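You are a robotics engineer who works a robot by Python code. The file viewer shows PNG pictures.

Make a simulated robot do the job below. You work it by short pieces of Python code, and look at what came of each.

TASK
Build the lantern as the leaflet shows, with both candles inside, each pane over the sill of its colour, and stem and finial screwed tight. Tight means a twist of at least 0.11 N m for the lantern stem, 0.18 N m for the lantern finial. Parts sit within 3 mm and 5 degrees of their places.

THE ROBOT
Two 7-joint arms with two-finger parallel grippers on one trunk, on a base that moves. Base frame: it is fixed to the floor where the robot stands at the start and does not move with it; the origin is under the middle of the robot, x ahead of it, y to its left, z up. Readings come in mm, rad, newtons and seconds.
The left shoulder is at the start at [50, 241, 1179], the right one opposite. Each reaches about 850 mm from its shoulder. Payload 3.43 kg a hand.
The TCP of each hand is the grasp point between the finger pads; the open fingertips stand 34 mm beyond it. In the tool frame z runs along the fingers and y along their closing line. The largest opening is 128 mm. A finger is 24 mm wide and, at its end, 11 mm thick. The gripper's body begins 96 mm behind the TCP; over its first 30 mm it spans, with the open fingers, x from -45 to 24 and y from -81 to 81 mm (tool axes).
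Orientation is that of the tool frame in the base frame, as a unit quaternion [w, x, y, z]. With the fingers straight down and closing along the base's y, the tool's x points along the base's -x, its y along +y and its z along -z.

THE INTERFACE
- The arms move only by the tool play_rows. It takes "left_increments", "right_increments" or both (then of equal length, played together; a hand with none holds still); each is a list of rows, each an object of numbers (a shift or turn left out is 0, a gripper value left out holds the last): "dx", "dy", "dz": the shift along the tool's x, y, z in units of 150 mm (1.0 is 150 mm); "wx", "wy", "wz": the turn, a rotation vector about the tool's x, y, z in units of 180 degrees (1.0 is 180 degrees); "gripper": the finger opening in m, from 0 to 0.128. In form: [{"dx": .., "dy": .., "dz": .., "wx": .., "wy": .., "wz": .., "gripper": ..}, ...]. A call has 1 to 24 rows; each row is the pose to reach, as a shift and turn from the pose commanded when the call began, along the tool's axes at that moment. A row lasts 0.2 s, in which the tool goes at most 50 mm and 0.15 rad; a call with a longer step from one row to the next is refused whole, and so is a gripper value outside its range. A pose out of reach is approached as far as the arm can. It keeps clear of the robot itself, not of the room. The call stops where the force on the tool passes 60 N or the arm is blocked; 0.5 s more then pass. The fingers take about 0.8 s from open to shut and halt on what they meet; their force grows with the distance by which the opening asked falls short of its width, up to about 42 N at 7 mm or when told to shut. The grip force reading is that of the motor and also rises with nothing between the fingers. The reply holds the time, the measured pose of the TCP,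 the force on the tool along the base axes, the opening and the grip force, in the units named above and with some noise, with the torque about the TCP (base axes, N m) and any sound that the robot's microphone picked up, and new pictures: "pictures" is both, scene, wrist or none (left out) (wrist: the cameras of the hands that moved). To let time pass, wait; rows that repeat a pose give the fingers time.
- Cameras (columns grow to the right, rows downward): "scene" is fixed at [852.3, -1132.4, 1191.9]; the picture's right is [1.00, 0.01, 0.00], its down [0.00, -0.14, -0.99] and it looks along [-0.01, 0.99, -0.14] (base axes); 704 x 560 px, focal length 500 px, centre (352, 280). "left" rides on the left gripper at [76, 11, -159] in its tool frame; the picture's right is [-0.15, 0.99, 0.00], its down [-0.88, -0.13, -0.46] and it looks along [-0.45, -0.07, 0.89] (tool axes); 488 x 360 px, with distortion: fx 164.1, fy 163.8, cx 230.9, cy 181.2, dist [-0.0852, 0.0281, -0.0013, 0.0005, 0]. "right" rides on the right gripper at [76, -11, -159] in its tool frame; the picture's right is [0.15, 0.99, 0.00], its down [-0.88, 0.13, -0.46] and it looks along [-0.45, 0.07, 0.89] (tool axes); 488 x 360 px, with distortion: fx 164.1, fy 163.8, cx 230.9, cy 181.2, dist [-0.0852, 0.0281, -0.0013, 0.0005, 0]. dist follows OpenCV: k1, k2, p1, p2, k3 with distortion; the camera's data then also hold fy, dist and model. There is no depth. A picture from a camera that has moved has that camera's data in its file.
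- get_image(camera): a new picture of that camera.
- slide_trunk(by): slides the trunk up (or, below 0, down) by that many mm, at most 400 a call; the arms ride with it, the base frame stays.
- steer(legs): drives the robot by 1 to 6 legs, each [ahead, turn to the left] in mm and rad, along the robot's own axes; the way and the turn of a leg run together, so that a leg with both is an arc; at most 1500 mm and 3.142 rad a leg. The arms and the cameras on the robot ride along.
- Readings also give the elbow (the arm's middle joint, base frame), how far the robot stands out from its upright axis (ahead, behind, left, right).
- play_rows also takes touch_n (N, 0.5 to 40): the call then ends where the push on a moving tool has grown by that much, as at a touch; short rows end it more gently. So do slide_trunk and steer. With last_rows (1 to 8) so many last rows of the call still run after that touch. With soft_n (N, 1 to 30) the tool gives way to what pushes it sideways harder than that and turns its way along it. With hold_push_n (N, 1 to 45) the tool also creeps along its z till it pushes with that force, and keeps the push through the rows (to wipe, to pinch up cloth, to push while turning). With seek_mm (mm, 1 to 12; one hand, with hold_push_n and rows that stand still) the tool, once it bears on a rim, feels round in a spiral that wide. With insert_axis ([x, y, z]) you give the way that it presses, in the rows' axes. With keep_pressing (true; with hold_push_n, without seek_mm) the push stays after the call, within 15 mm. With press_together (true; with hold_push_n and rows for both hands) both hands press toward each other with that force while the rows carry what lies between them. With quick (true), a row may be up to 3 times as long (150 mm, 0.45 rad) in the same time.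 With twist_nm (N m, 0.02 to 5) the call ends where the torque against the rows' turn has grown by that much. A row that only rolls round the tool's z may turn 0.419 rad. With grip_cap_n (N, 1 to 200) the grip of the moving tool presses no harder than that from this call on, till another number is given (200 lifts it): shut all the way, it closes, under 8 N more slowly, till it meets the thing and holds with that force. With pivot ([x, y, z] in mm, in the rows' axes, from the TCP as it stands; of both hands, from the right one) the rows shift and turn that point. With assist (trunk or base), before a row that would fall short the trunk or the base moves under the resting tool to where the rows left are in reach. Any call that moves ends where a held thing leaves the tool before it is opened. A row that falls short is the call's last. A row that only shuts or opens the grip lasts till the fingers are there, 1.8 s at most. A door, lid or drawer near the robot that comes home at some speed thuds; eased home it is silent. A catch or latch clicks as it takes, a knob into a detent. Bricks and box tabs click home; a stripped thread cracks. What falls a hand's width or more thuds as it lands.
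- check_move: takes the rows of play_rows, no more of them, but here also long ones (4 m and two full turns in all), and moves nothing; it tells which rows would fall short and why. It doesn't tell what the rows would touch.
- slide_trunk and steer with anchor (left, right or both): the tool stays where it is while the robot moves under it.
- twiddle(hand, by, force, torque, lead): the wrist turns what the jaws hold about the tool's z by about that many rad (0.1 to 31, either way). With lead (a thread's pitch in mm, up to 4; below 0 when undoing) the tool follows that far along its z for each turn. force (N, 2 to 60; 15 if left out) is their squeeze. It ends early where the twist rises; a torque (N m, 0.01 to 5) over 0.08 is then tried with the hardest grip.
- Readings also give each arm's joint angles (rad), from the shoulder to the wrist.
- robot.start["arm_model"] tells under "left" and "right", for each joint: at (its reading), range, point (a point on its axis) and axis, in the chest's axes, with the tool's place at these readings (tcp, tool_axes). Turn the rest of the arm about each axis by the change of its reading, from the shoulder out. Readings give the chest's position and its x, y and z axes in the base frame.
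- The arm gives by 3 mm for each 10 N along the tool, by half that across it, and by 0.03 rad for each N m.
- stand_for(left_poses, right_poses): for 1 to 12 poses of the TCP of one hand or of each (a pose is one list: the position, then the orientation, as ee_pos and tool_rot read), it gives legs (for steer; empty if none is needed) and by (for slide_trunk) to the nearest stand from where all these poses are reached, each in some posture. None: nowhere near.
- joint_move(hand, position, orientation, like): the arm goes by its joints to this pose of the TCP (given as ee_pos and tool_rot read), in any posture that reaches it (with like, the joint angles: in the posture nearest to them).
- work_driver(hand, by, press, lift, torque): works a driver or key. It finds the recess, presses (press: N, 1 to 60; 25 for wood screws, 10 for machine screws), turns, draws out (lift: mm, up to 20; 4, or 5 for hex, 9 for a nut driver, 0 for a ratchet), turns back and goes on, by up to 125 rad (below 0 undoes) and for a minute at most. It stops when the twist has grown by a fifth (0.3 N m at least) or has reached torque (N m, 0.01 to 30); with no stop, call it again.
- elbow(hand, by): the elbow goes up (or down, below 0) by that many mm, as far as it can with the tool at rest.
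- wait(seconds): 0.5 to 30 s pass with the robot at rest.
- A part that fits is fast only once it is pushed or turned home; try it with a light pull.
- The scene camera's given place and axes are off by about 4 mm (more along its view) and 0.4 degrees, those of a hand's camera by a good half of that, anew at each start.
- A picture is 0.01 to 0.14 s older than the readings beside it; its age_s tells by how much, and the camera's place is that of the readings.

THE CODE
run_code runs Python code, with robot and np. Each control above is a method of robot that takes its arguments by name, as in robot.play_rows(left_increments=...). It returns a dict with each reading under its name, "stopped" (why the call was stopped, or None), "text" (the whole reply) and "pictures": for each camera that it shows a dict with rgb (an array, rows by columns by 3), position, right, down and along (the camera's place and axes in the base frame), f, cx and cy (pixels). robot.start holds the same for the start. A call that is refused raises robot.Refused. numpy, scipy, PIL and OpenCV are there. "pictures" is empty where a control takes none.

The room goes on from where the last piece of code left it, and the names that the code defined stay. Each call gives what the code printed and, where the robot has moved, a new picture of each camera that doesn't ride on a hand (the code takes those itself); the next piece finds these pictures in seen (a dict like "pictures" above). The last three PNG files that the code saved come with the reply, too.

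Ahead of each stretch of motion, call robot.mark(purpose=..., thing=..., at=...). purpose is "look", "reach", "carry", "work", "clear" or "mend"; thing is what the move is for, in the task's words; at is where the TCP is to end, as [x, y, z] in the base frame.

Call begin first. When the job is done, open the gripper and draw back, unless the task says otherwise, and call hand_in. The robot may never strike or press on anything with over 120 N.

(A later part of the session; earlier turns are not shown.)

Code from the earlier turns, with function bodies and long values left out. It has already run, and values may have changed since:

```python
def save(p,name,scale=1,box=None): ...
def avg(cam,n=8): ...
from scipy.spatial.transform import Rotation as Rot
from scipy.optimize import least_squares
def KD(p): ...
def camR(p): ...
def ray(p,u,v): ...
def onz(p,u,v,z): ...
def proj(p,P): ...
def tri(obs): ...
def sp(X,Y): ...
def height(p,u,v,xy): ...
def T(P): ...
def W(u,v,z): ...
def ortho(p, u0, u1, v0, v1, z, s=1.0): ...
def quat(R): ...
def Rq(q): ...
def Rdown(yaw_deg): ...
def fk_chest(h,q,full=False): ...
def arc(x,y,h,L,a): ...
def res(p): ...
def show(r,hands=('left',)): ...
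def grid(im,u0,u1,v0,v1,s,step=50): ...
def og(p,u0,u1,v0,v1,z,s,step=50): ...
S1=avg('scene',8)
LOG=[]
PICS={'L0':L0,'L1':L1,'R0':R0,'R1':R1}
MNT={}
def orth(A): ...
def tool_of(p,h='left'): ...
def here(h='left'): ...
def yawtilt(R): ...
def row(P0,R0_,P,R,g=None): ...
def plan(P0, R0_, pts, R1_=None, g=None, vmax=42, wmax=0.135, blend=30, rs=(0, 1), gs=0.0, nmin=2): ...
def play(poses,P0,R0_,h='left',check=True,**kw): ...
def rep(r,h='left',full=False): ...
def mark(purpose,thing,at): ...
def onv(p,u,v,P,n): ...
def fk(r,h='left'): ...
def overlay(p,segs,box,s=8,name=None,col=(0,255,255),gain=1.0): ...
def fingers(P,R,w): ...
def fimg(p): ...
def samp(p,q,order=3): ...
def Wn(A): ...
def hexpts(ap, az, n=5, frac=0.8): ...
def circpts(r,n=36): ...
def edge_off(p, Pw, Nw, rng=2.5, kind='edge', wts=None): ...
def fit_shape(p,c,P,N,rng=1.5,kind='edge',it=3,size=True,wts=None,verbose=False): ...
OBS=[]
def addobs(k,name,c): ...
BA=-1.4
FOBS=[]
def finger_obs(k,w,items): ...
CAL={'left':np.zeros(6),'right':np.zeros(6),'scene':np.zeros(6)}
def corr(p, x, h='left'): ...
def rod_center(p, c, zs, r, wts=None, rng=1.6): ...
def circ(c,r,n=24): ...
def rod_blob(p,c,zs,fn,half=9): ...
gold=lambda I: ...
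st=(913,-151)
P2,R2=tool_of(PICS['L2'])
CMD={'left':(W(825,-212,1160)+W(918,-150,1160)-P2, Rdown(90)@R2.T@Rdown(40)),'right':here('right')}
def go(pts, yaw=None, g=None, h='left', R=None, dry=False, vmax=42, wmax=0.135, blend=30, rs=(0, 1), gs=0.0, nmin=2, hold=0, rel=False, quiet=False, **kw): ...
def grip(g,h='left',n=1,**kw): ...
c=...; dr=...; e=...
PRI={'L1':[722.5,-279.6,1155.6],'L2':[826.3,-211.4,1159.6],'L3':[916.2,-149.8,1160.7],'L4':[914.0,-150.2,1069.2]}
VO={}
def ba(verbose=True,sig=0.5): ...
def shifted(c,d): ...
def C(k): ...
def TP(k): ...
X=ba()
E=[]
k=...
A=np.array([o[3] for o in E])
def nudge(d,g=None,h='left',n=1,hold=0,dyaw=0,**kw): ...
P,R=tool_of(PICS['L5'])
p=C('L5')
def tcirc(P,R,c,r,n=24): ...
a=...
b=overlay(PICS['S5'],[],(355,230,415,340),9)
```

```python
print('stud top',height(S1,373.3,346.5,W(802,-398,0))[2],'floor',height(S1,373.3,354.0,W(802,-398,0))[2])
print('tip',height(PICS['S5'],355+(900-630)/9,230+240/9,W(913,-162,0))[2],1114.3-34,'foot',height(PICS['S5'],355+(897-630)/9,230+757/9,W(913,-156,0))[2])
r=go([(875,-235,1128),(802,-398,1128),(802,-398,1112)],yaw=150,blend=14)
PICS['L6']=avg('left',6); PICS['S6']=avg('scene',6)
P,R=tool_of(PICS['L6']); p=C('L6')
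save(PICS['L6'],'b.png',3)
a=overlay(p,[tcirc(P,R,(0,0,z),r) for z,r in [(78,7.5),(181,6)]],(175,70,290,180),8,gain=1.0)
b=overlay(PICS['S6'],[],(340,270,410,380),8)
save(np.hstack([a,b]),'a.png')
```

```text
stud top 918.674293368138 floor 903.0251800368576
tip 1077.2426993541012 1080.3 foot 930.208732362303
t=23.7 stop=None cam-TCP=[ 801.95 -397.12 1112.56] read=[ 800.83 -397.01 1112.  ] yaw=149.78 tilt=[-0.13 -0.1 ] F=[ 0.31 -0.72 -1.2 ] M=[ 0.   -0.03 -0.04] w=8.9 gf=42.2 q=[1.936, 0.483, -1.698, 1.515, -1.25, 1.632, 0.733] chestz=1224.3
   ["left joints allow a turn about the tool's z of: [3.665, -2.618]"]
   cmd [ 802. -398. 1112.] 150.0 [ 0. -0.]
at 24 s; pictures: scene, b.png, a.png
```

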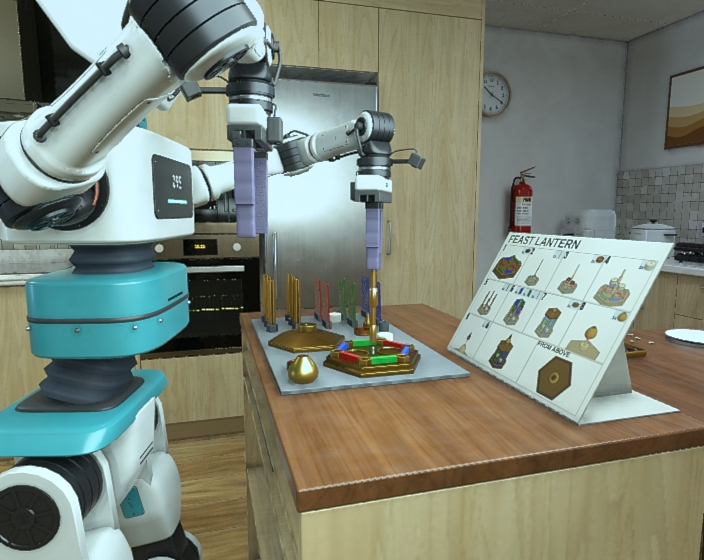

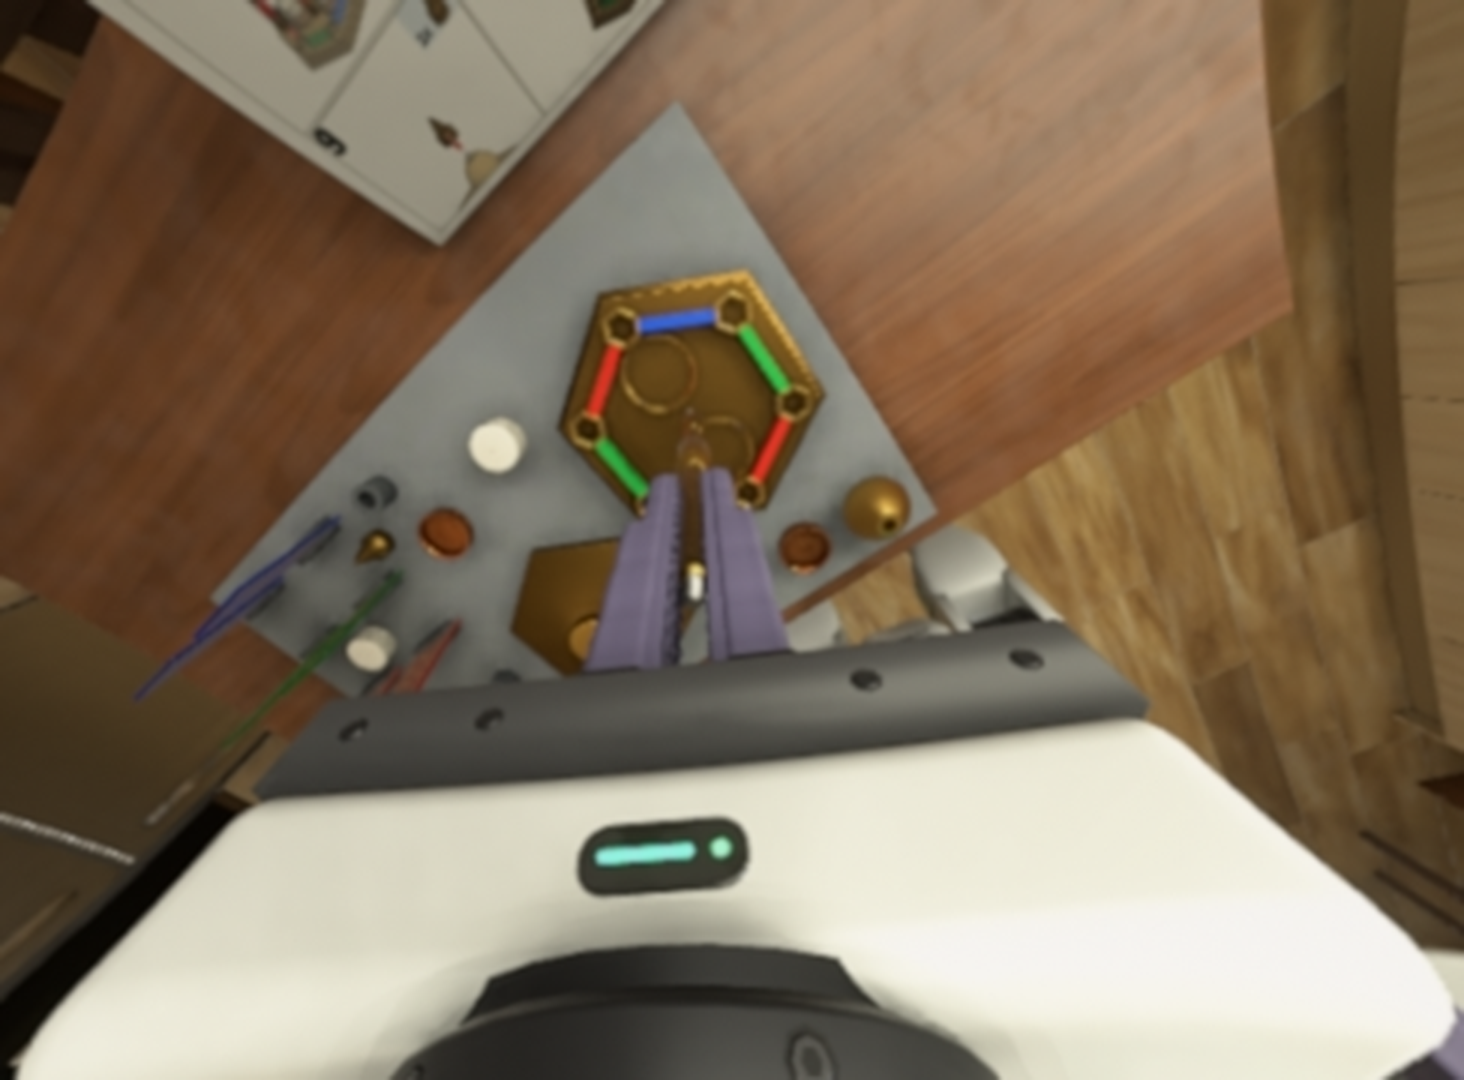

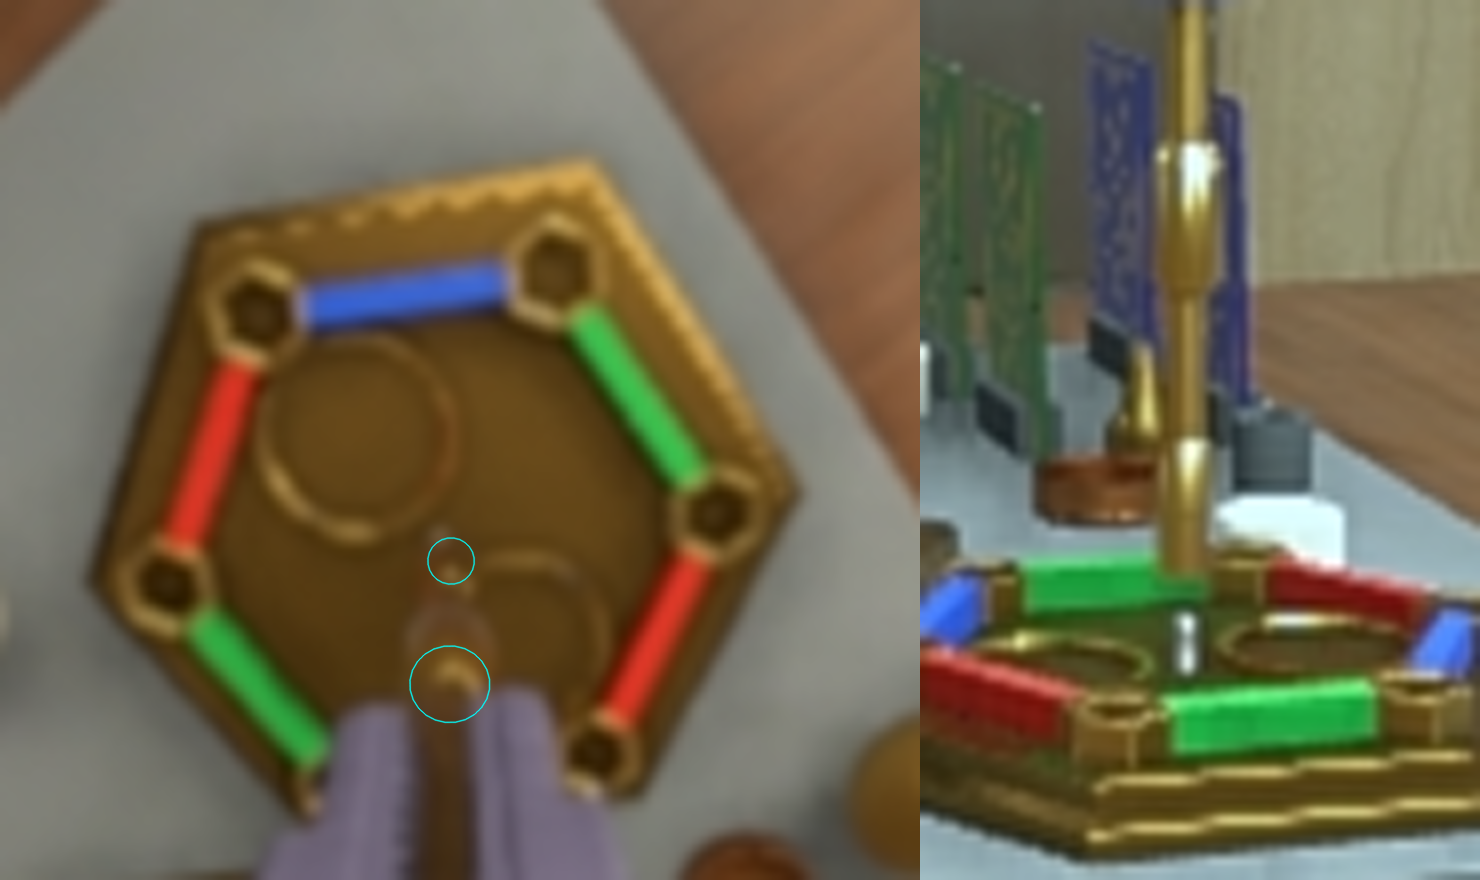

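```python
def pri(k,r):
    P,_=tool_of(PICS[k]); Pf,_=fk(dict(r,**{'chest position':[401.2,-296.4,1223.6]})); a=np.array([T(P),T(r['left_ee_pos']),T(Pf)]); m=a.mean(0); m[2]=a[:2,2].mean(); PRI[k]=m; return a
print(pri('L6',LOG[-1]),pri('L5',LOG[-2]))
X['sock4']=np.array([764,-463,912.])
k='L6'
for i in (0,1,3,4,5):
    c,dr,e=fit_shape(PICS[k],X[f'sock{i}'],*hexpts(10.5,BA),rng=1.5,kind='ridge'); print(k,i,c,round(dr,2),round(e,2)); addobs(k,f'sock{i}',c)
k='L5'
for i in (1,2):
    c,dr,e=fit_shape(PICS[k],X[f'sock{i}'],*hexpts(10.5,BA),rng=1.8,kind='ridge'); print(k,i,c,round(dr,2),round(e,2)); addobs(k,f'sock{i}',c)
c,dr,e=fit_shape(PICS[k],X['collar'],*circpts(22.5),rng=2); print(k,'collar',c,round(dr,2),round(e,2)); addobs(k,'collar',c)
c,dr,e=fit_shape(PICS[k],c,*circpts(4.5,16),rng=1); print(k,'hole',c,round(dr,2),round(e,2)); addobs(k,'hole',c)
OBS[:]=[o for o in OBS if o[1] not in('candleA','cupA')]
# mat corners from fitted edge lines
def corner(p,c,su,sv,z=884,L=50):
    c=np.array([*c,z],float)
    for it in range(2):
        t=np.linspace(8,L,10)
        A=c+np.c_[0*t,-sv*t,0*t]; _,d,g,_=edge_off(p,Wn(A),np.tile(W(su,0,0),(10,1)),2,'proj',[0,-0.3,-1]); du=np.median(d[g>3])*su
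        A=c+np.c_[-su*t,0*t,0*t]; _,d,g,_=edge_off(p,Wn(A),np.tile(W(0,sv,0),(10,1)),2,'proj',[0,-0.3,-1]); dv=np.median(d[g>3])*sv
        c[:2]+=du,dv
    return c
for name,c,su,sv,ks in (('matFR',(960,-511),1,-1,['L1','L2','L6']),('matNR',(598,-511),-1,-1,['L1','L6']),('matNL',(598,90),-1,1,['L0','L2']),('matFL',(960,90),1,1,['L2','L3','L6'])):
    for k in ks:
        cc=corner(PICS[k],c,su,sv,L=30 if name=='matFL' else 50); print(name,k,cc); addobs(k,name,cc)
X=ba()
```

```text
[[ 801.95 -397.12 1112.56]
 [ 800.83 -397.01 1112.  ]
 [ 801.52 -397.85 1111.93]] [[ 913.65 -148.67 1114.6 ]
 [ 913.11 -150.02 1113.8 ]
 [ 913.73 -150.27 1116.68]]
L6 0 [ 878.16 -395.74  911.32] -0.14 0.44
L6 1 [ 841.69 -328.79  911.33] -0.01 0.59
L6 3 [ 726.88 -392.4   911.33] -0.27 0.65
L6 4 [ 763.09 -458.92  912.  ] -0.08 0.35
L6 5 [ 838.55 -460.96  911.32] 0.08 0.22
L5 1 [ 839.91 -332.02  911.33] 0.09 0.31
L5 2 [ 764.13 -330.26  911.32] 0.21 0.43
L5 collar [ 699.85 -208.64  925.11] 0.52 0.33
L5 hole [ 699.57 -208.53  925.11] 0.03 0.23
matFR L1 [ 957.59 -514.02  884.  ]
matFR L2 [ 958.16 -512.03  884.  ]
matFR L6 [ 958.77 -509.01  884.  ]
matNR L1 [ 596.81 -512.83  884.  ]
matNR L6 [ 597.68 -507.84  884.  ]
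matNL L0 [598.32  87.55 884.  ]
matNL L2 [598.69  92.34 884.  ]
matFL L2 [961.86  91.27 884.  ]
matFL L3 [961.37  91.1  884.  ]
matFL L6 [962.83  95.63 884.  ]
mount [-0.38 -0.07 -0.23 -0.09  0.03 -0.3 ] +- [0.51 0.28 1.09 0.06 0.09 0.08] fing [-0.23  0.26  0.01] rms 0.46421472319643026
 offset at depth 0 [-0.36  0.57 -0.18] +- [0.33 0.13 1.12]
 offset at depth 50 [-0.34  0.65 -0.18] +- [0.3  0.13 1.12]
 offset at depth 150 [-0.3   0.81 -0.18] +- [0.27 0.18 1.12]
 offset at depth 230 [-0.26  0.93 -0.18] +- [0.31 0.25 1.12]
  L0 [ 0.1   0.12  0.05  0.01 -0.    0.  ] [ 429.71   96.61 1111.07]
  L1 [ 1.03  1.13 -0.08  0.01  0.   -0.01] [ 722.61 -279.46 1155.77]
  L2 [-0.76  0.22 -0.05 -0.01 -0.01 -0.  ] [ 826.41 -211.19 1159.44]
  L3 [ 0.16 -0.24  0.18  0.01  0.01  0.03] [ 916.09 -149.79 1161.04]
  L4 [-1.16 -0.15 -0.03 -0.   -0.    0.  ] [ 913.92 -150.27 1068.94]
  L5 [-0.31 -1.19 -0.34 -0.01  0.   -0.  ] [ 913.34 -149.85 1114.26]
  L6 [-0.49 -0.42 -0.45 -0.01 -0.01 -0.01] [ 801.46 -397.54 1112.11]
  collar [ 702.07 -210.9   930.64]
  hole [ 702.21 -210.97  931.19]
  matFL [958.58  91.29 885.66]
  matFR [ 957.59 -508.86  886.43]
  matNL [597.07  89.82 887.55]
  matNR [ 599.83 -509.23  887.67]
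  post0 [ 638.19  -73.41 1018.16]
  post1 [ 638.11  -13.12 1018.16]
  post3 [ 702.79  -72.53 1018.15]
  post4 [ 703.33  -13.15 1018.16]
  post5 [ 703.07   46.77 1018.16]
  sock0 [ 876.82 -397.29  916.71]
  sock1 [ 840.52 -331.74  916.71]
  sock2 [ 765.68 -330.59  916.71]
  sock3 [ 727.45 -394.81  916.71]
  sock4 [ 763.58 -460.1   916.71]
  sock5 [ 838.13 -461.52  916.7 ]
at 24 s; pictures: none, as the robot has not moved
```

```python
BC=np.array([802.0,-396.0]); BA=-0.97; ZS=916.7; ZM=886.5
c=T(CMD['left'][0])
r=go([c+[1.5,1.4,-5],c+[1.5,1.4,-20]],vmax=3,blend=2,touch_n=4)
PICS['S7']=avg('scene',4)
overlay(PICS['S7'],[],(350,320,400,365),16,'a.png')
```

```text
t=26.0 stop=None cam-TCP=[ 804.29 -396.26 1092.67] read=[ 802.5  -396.68 1091.9 ] yaw=149.74 tilt=[-0.21 -0.06] F=[-0.85 -0.06 -1.3 ] M=[ 0.05  0.07 -0.02] w=8.9 gf=42.0 q=[1.904, 0.492, -1.714, 1.531, -1.276, 1.6, 0.735] chestz=1224.3
   ["left joints allow a turn about the tool's z of: [3.665, -2.618]"]
   cmd [ 803.5 -396.6 1092. ] 150.0 [ 0. -0.]
at 26 s; pictures: scene, a.png
```

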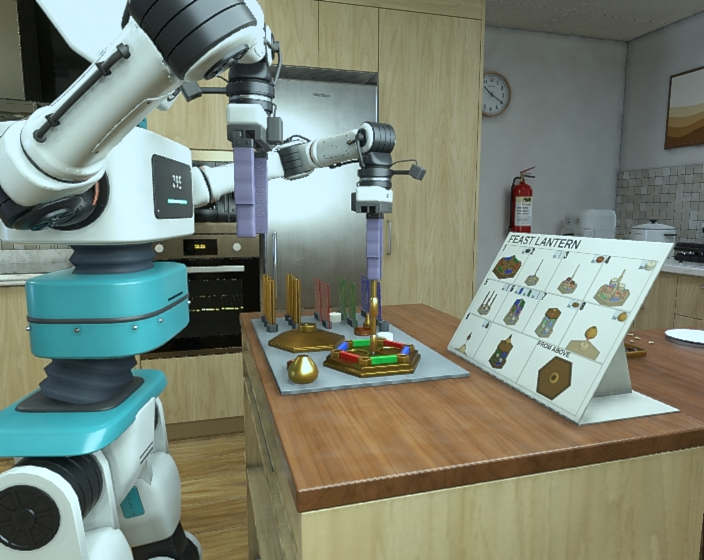

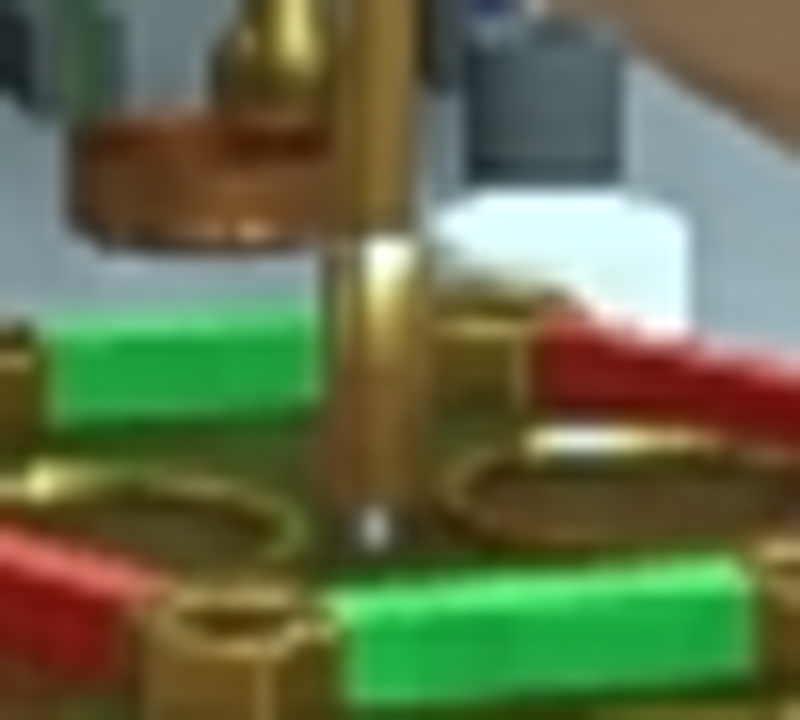

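```python
r=nudge((0,0,-8),vmax=1.6,touch_n=4)
PICS['S7']=avg('scene',4)
overlay(PICS['S7'],[],(350,320,400,365),16,'a.png')
```

```text
t=27.4 stop=stopped in row 4 (left hand): the force on the tool changed by as much as was asked; the commanded pose now lies on the row's line, as far along as the tool got cam-TCP=[ 802.71 -395.57 1091.6 ] read=[ 802.45 -396.14 1092.3 ] yaw=149.72 tilt=[ 0.05 -0.06] F=[-2.11  0.64  0.3 ] M=[0.07 0.08 0.02] w=8.9 gf=42.0 q=[1.902, 0.494, -1.716, 1.539, -1.281, 1.595, 0.738] chestz=1224.3
   ["left joints allow a turn about the tool's z of: [3.665, -2.618]", "stopped in row 4 (left hand): the force on the tool changed by as much as was asked; the commanded pose now lies on the row's line, as far along as the tool got"]
   cmd [ 802.71 -395.57 1091.6 ] 149.72 [ 0.05 -0.06]
at 27 s; pictures: scene, a.png
```

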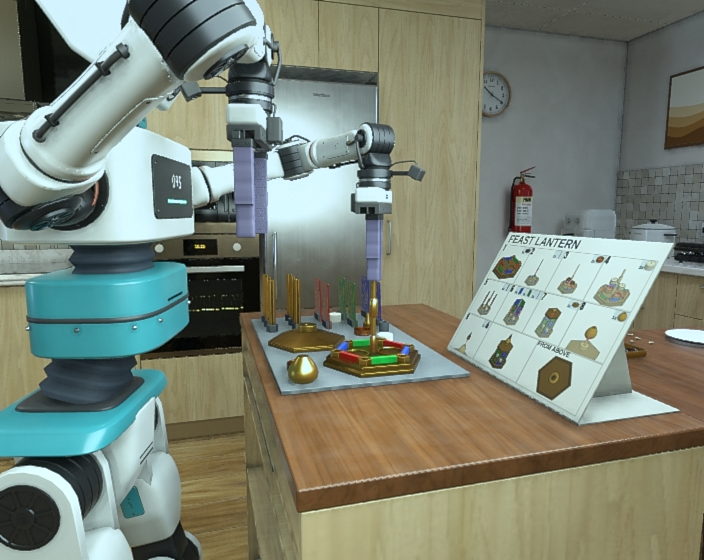

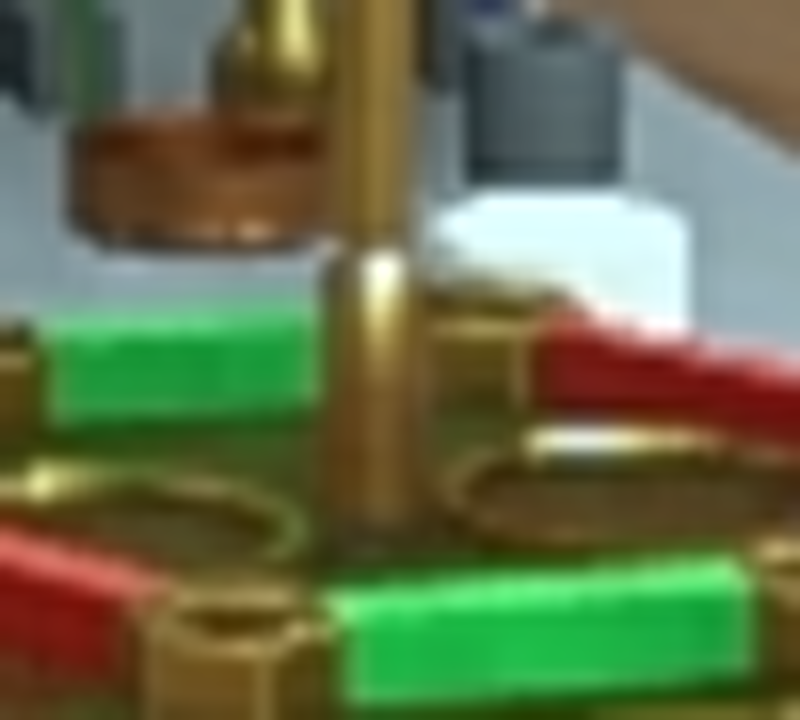

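```python
def roll(ang,step=0.35,h='left',dz=0,g=None,**kw):
    n=int(np.ceil(abs(ang)/step)); rows=[dict(wz=float(ang*(i+1)/n/np.pi),dz=float(dz*(i+1)/n/150)) for i in range(n)]
    if g is not None:
        for x_ in rows: x_['gripper']=g/1000
    r=robot.play_rows(**{h+'_increments':rows},**kw); LOG.append(r); CMD[h]=here(h); rep(r,h); return r
mark('work','lantern stem',(802.5,-396,1087))
r=roll(3.1,hold_push_n=4,twist_nm=0.1)
PICS['S8']=avg('scene',4); PICS['L8']=avg('left',6); pri('L8',r)
overlay(PICS['S8'],[],(320,320,430,385),10,'a.png')
save(PICS['L8'],'b.png',3)
```

```text
t=29.7 stop=None cam-TCP=[ 801.38 -394.3  1090.75] read=[ 800.92 -395.68 1089.9 ] yaw=-27.89 tilt=[-0.14  0.12] F=[-6.3   1.28  0.8 ] M=[0.06 0.22 0.01] w=8.9 gf=41.9 q=[1.735, 0.497, -1.482, 1.539, -1.426, 1.744, -2.328] chestz=1223.8
   ["left joints allow a turn about the tool's z of: [0.524, -5.411]"]
at 30 s; pictures: scene, a.png, b.png
```

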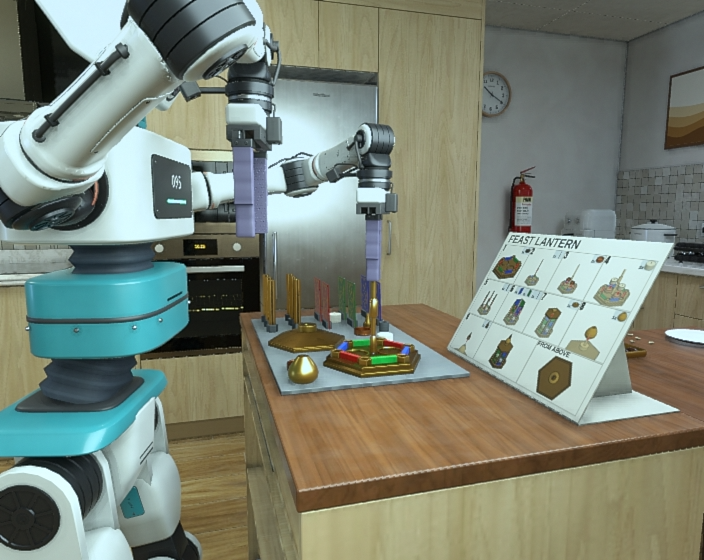

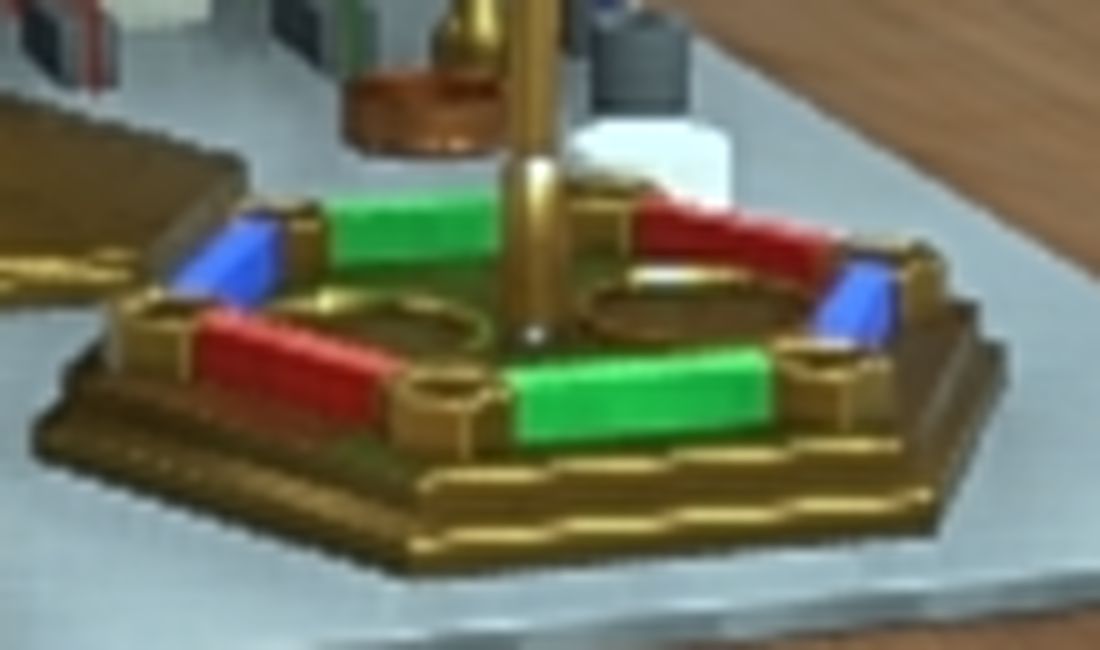

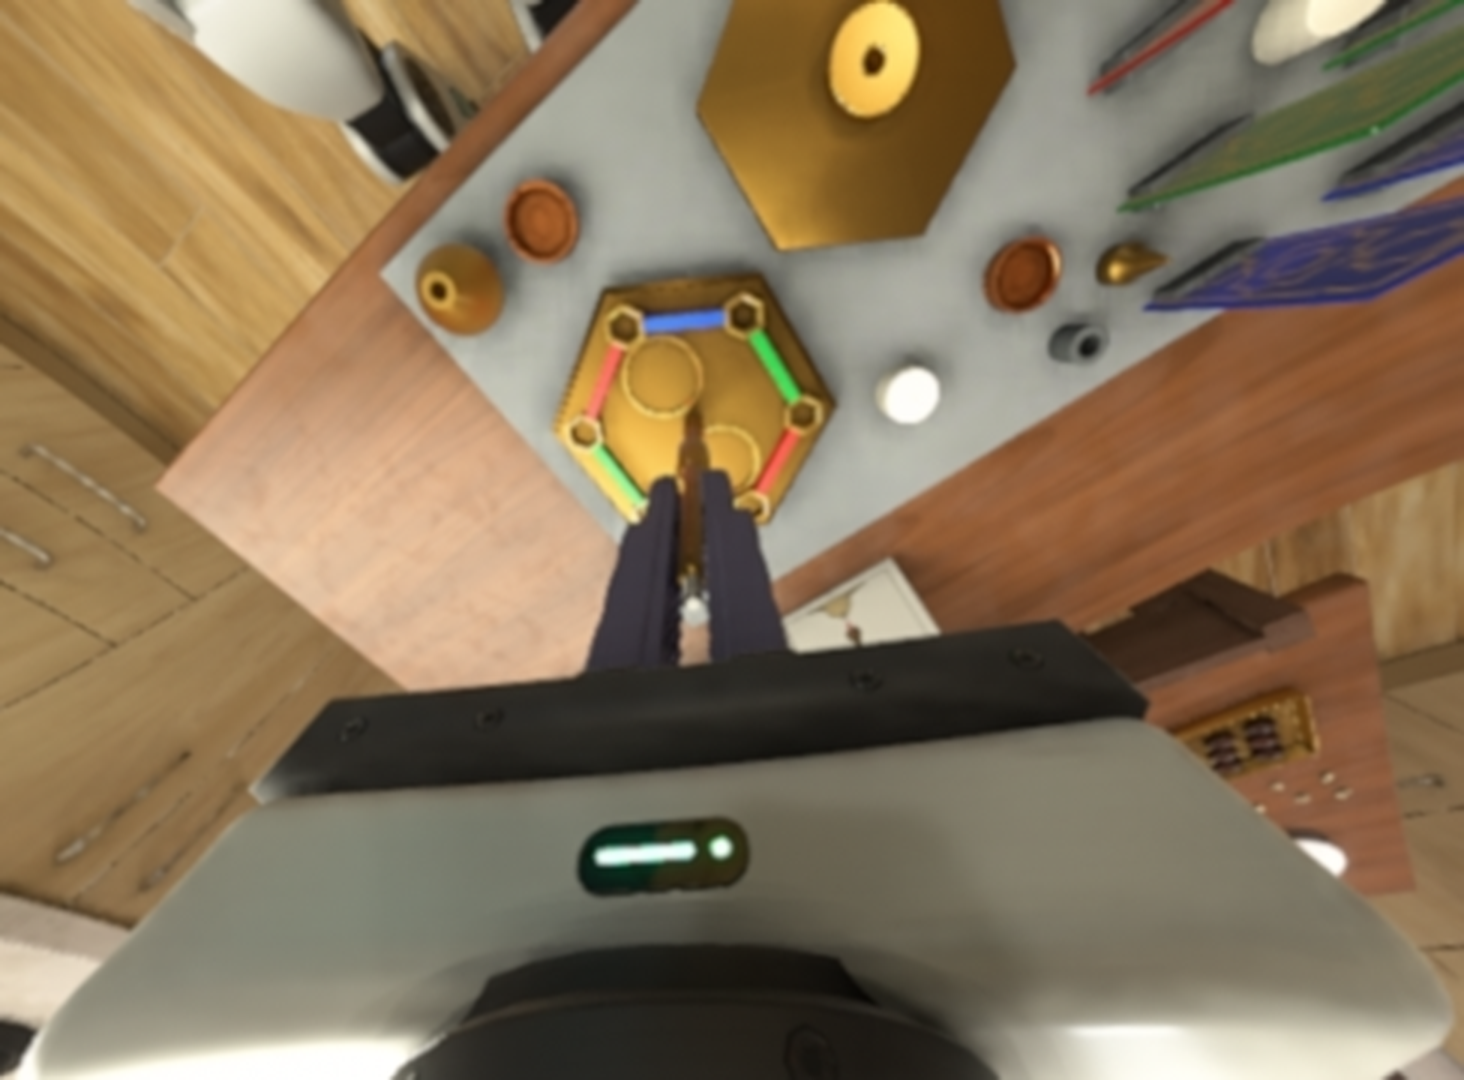

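```python
r=nudge((-1.3,0.3,0),hold=2)
r=robot.twiddle(hand='left',by=31,force=15,torque=0.15,lead=1.0); LOG.append(r); rep(r); CMD['left']=here()
PICS['S9']=avg('scene',4); PICS['L9']=avg('left',6); pri('L9',r)
overlay(PICS['S9'],[],(320,320,430,385),10,'a.png')
save(PICS['L9'],'b.png',3)
```

```text
t=30.3 stop=None cam-TCP=[ 801.23 -394.25 1090.71] read=[ 800.85 -395.55 1089.8 ] yaw=-27.88 tilt=[-0.1  0.1] F=[-1.67  1.03  3.  ] M=[ 0.11  0.21 -0.03] w=8.9 gf=42.7 q=[1.735, 0.501, -1.48, 1.543, -1.426, 1.744, -2.325] chestz=1223.8
   ["left joints allow a turn about the tool's z of: [0.698, -5.411]"]
   cmd [ 800.08 -394.   1090.75] -27.89 [-0.14  0.12]
t=96.4 stop=None cam-TCP=[ 801.47 -394.65 1088.69] read=[ 801.69 -395.91 1087.7 ] yaw=-48.81 tilt=[-0.12 -0.07] F=[-0.12 -0.38 -0.4 ] M=[ 0.01 -0.01 -0.03] w=17.4 gf=0.1 q=[1.62, 0.483, -1.319, 1.543, -1.532, 1.845, -2.681] chestz=1222.6
   ['fingers rolled: 19.199', 'strokes: 7']
at 96 s; pictures: scene, a.png, b.png
```

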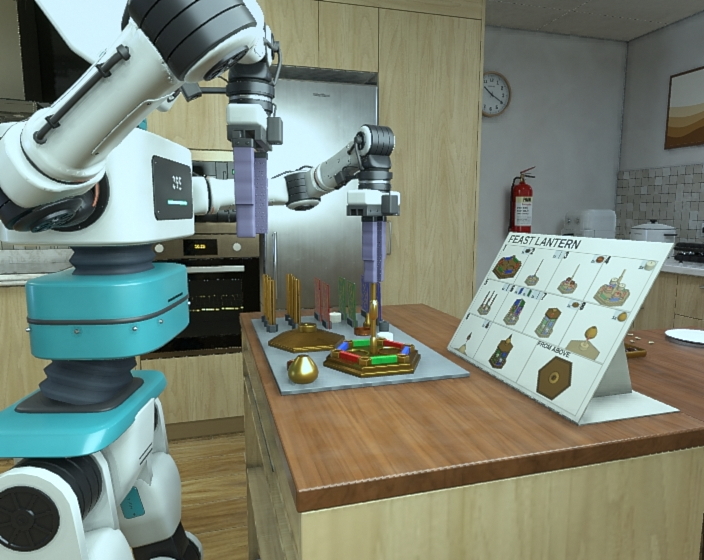

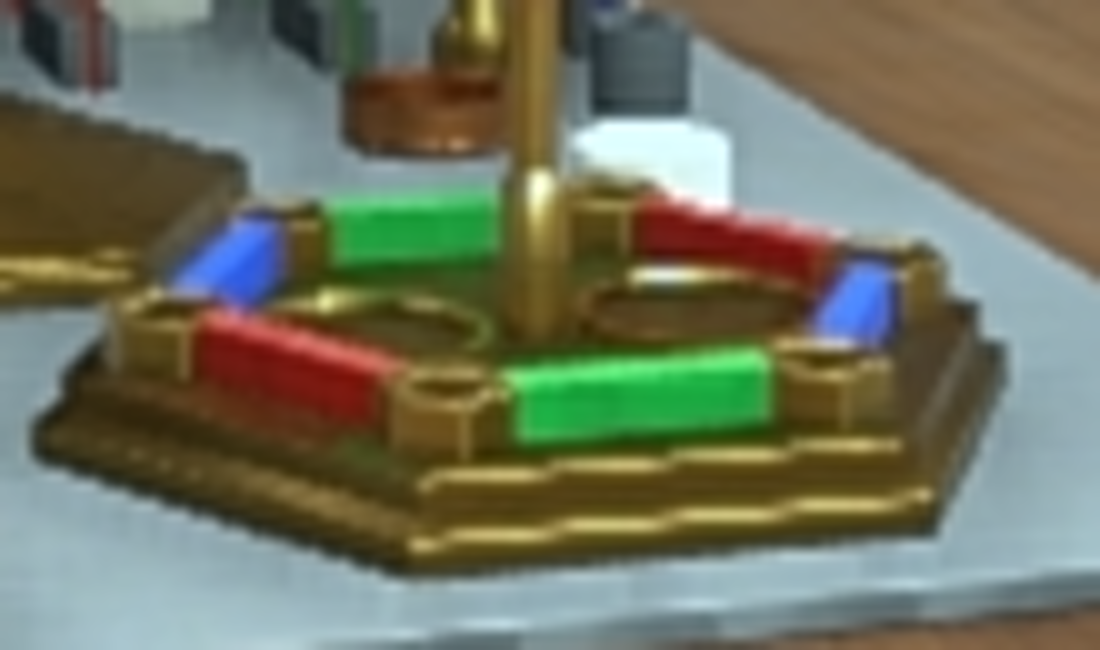

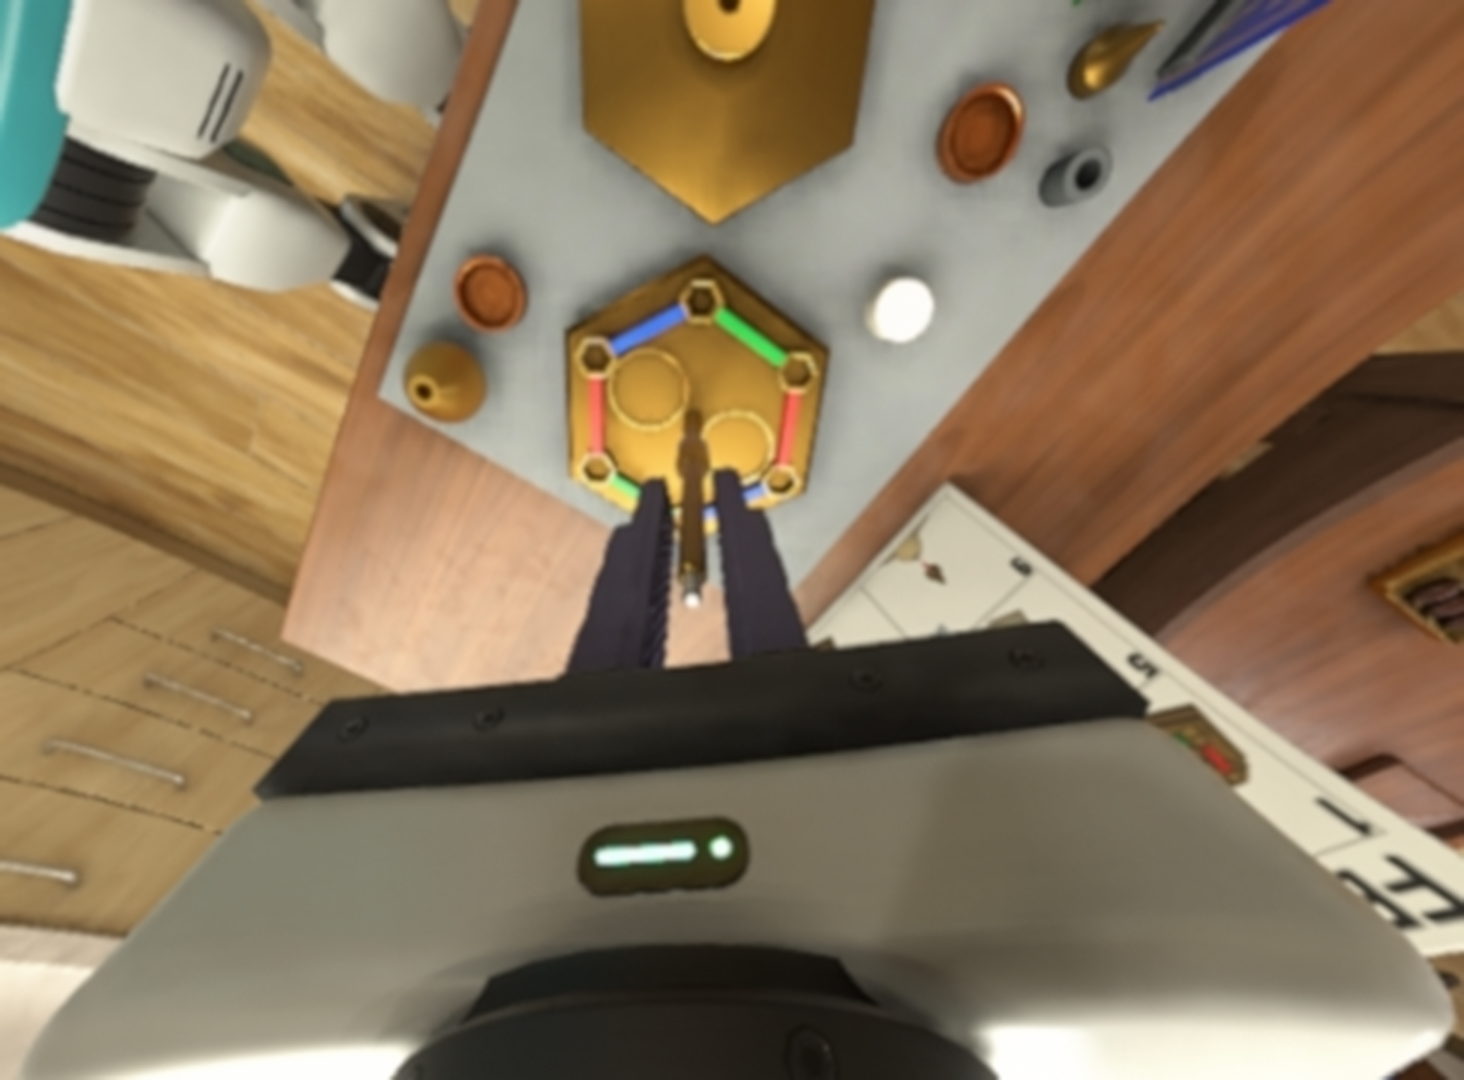

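```python
print(LOG[-1]['text'][-400:])
r=robot.twiddle(hand='left',by=19,force=15,torque=0.15,lead=0.8); LOG.append(r); rep(r); CMD['left']=here()
PICS['S10']=avg('scene',4); PICS['L10']=avg('left',6); pri('L10',r)
save(np.hstack([overlay(PICS[k],[],(360,280,388,362),12) for k in ('S7','S8','S9','S10')]),'a.png')
```

```text
t_joint angles: [2.068, 0.562, -1.347, 2.072, 2.187, -1.766, 1.621]
right_elbow: [706.0, -671.4, 1356.6]
trunk travel left (down, up): [-395.0, 6.0]
robot x, y, heading: [399.6, -292.9, 0.056]
stands out: [546.0, 280.0, 436.0, 452.0]
chest position: [399.7, -297.6, 1222.6]
chest axes: [[0.9986, 0.0526, 0.0], [-0.0526, 0.9986, 0.0], [0.0, 0.0, 1.0]]
stops so far: 1
fingers rolled: 19.199
strokes: 7
t=133.8 stop=the twist at the wrist rose to the torque asked for cam-TCP=[ 801.19 -395.38 1087.51] read=[ 801.26 -395.57 1087.2 ] yaw=132.72 tilt=[ 0.36 -0.39] F=[-0.41 -1.02 -0.1 ] M=[0.02 0.01 0.01] w=17.2 gf=0.0 q=[1.613, 0.49, -1.312, 1.559, -1.541, 1.841, 0.49] chestz=1222.6
   ['fingers rolled: 3.037', 'strokes: 5', 'stopped: the twist at the wrist rose to the torque asked for']
at 134 s; pictures: scene, a.png
```

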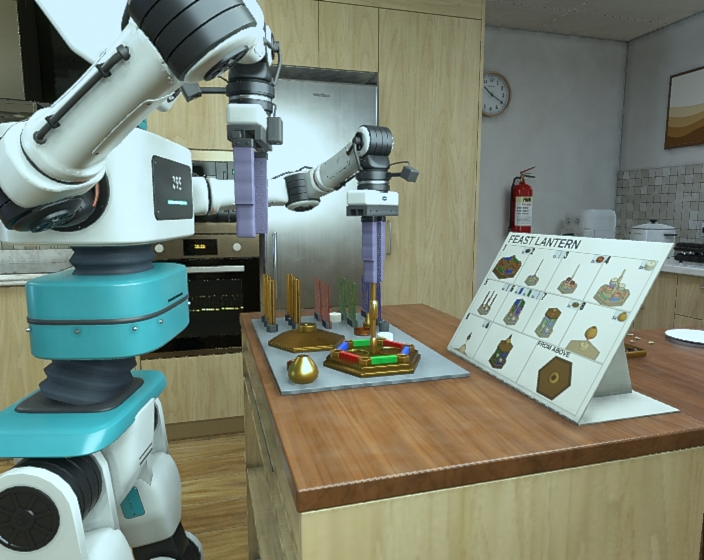

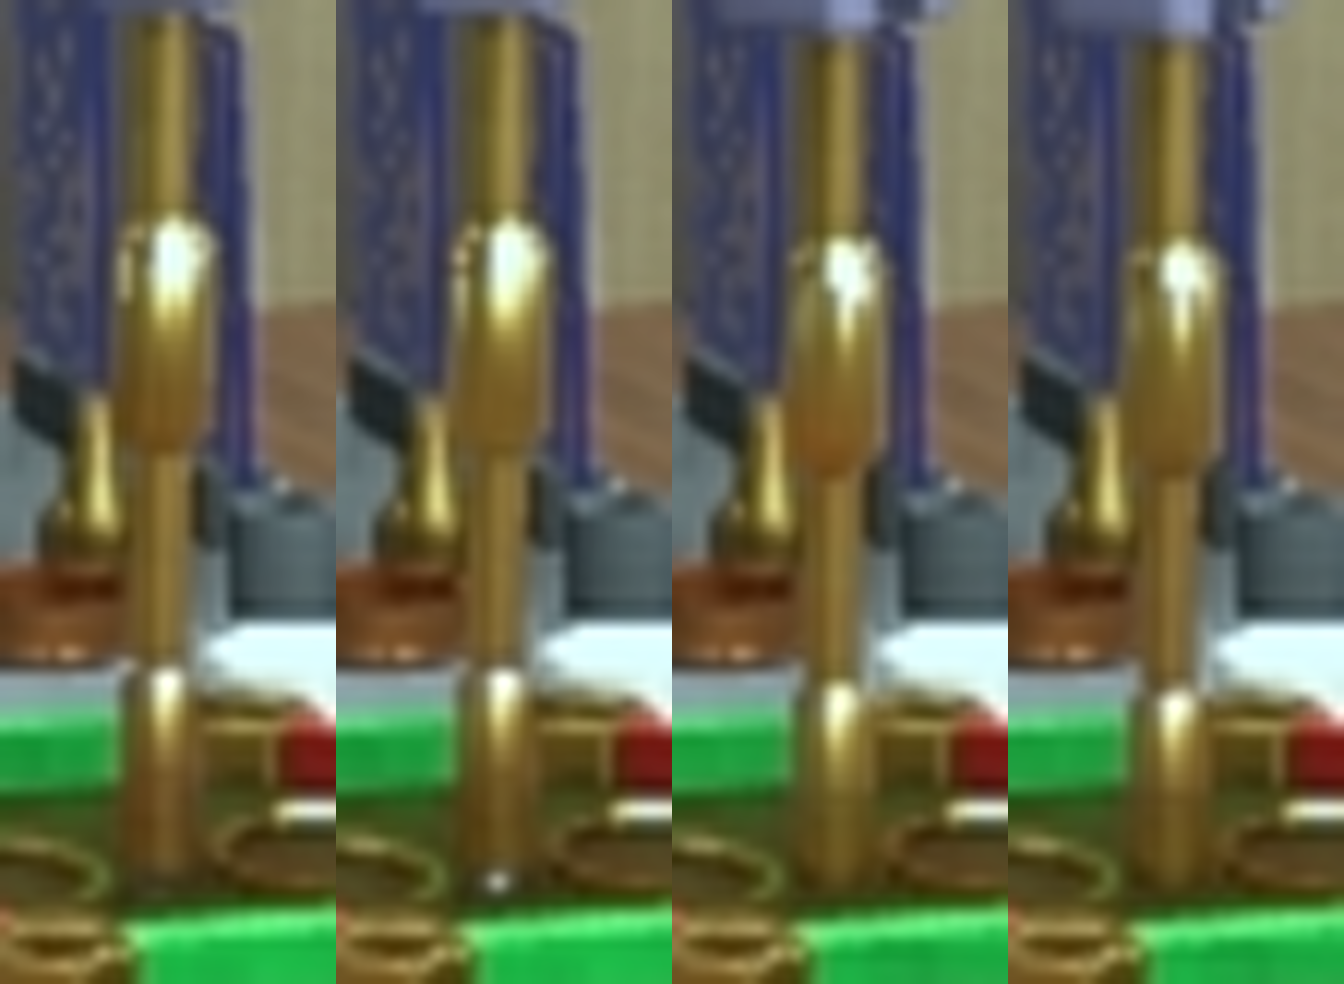

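```python
def sockobs(k,ids):
    for i in ids:
        c,dr,e=fit_shape(C(k),X[f'sock{i}'],*hexpts(10.5,BA),rng=1.5,kind='ridge'); print(k,i,c-X[f'sock{i}'],round(dr,2),round(e,2)); OBS.append((k,f'sock{i}',proj(C(k),W(*c))[0]))
sockobs('L8',[1,2,3,4]); sockobs('L9',[0,1,2,3,4]); sockobs('L10',[0,1,3,4,5])
def cobs(k,name,c): OBS.append((k,name,proj(C(k),W(*c))[0]))
for k in ('L8',):
    c,dr,e=fit_shape(C(k),X['collar'],*circpts(22.5),rng=2); print(k,'collar',c,round(dr,2),round(e,2)); cobs(k,'collar',c)
    c,dr,e=fit_shape(C(k),c,*circpts(4.5,16),rng=1); print(k,'hole',c,round(dr,2),round(e,2)); cobs(k,'hole',c)
for name,c,su,sv,ks in (('matFR',(958,-509),1,-1,['L10']),('matNR',(598,-509),-1,-1,['L8','L9','L10'])):
    for k in ks:
        cc=corner(C(k),c,su,sv,z=ZM,L=30); print(name,k,cc); cobs(k,name,cc)
X=ba()
save(np.hstack([overlay(PICS[k],[],(340,105,430,290),4) for k in ('S6','S8','S9','S10')]),'a.png')
save(PICS['L10'],'b.png',3)
```

```text
L8 1 [0.2  0.73 0.  ] -0.04 0.37
L8 2 [0.32 1.2  0.  ] -0.16 0.37
L8 3 [-0.14  0.88  0.  ] -0.12 0.28
L8 4 [-0.01  0.57  0.  ] -0.12 0.26
L9 0 [-0.4   0.94  0.  ] 0.01 0.31
L9 1 [-0.79  0.89  0.  ] 0.13 0.37
L9 2 [-1.06  1.15  0.  ] -0.13 0.47
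L9 3 [-1.41  0.82  0.  ] 0.06 0.27
L9 4 [-1.22  0.41  0.  ] 0.01 0.23
L10 0 [-0.49 -0.02  0.  ] -0.14 0.33
L10 1 [-0.4   0.08  0.  ] -0.27 0.79
L10 3 [-1.11  0.14  0.  ] -0.39 0.73
L10 4 [-0.83 -0.09  0.  ] -0.02 0.37
L10 5 [-0.53 -0.22  0.  ] 0.04 0.18
L8 collar [ 702.73 -209.36  930.64] -0.31 0.25
L8 hole [ 702.72 -209.32  930.64] 0.68 0.21
matFR L10 [ 957.5  -509.04  886.5 ]
matNR L8 [ 598.89 -508.45  886.5 ]
matNR L9 [ 597.05 -509.37  886.5 ]
matNR L10 [ 597.39 -510.14  886.5 ]
mount [-0.53 -0.01  0.58 -0.07  0.04 -0.3 ] +- [0.49 0.26 1.1  0.05 0.08 0.07] fing [-0.2   0.19  0.3 ] rms 0.5238998496637112
 offset at depth 0 [-0.47  0.57  0.65] +- [0.3  0.13 1.13]
 offset at depth 50 [-0.43  0.63  0.65] +- [0.26 0.12 1.13]
 offset at depth 150 [-0.36  0.75  0.65] +- [0.2  0.15 1.13]
 offset at depth 230 [-0.3   0.84  0.65] +- [0.22 0.2  1.13]
  L0 [ 0.21  0.25  0.1   0.01 -0.01  0.01] [ 429.82   96.74 1111.12]
  L1 [0.77 1.24 0.18 0.01 0.   0.01] [ 722.35 -279.35 1156.03]
  L10 [ 0.38 -0.02 -0.69  0.01 -0.01 -0.01] [ 801.57 -395.4  1086.82]
  L2 [-0.66  0.35 -0.09 -0.02 -0.01 -0.06] [ 826.52 -211.06 1159.4 ]
  L3 [ 0.09 -0.24  0.08  0.01  0.01  0.03] [ 916.02 -149.79 1160.94]
  L4 [-1.19 -0.16  0.02 -0.   -0.   -0.  ] [ 913.89 -150.28 1068.99]
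  L5 [-0.35 -1.19 -0.31 -0.02  0.   -0.01] [ 913.3  -149.86 1114.29]
  L6 [-0.5  -0.57 -0.13 -0.01 -0.   -0.01] [ 801.45 -397.69 1112.43]
  L8 [-0.22 -0.95 -0.36 -0.01  0.01  0.06] [ 801.15 -395.26 1090.39]
  L9 [ 0.92 -0.93 -1.05  0.01 -0.02  0.01] [ 802.39 -395.58 1087.64]
  collar [ 702.34 -210.83  930.18]
  hole [ 702.33 -210.87  930.45]
  matFL [958.2   89.33 886.75]
  matFR [ 957.57 -508.89  885.96]
  matNL [597.52  89.94 886.43]
  matNR [ 599.2  -509.43  886.6 ]
  post0 [ 637.37  -71.06 1013.59]
  post1 [ 637.44  -10.03 1013.59]
  post3 [ 702.79  -70.22 1013.58]
  post4 [ 703.47  -10.07 1013.59]
  post5 [ 703.33   50.67 1013.59]
  sock0 [ 876.82 -397.3   915.9 ]
  sock1 [ 840.51 -331.75  915.88]
  sock2 [ 765.67 -330.52  915.89]
  sock3 [ 727.18 -394.82  915.9 ]
  sock4 [ 763.43 -460.19  915.9 ]
  sock5 [ 838.06 -461.61  915.88]
at 134 s; pictures: a.png, b.png
```

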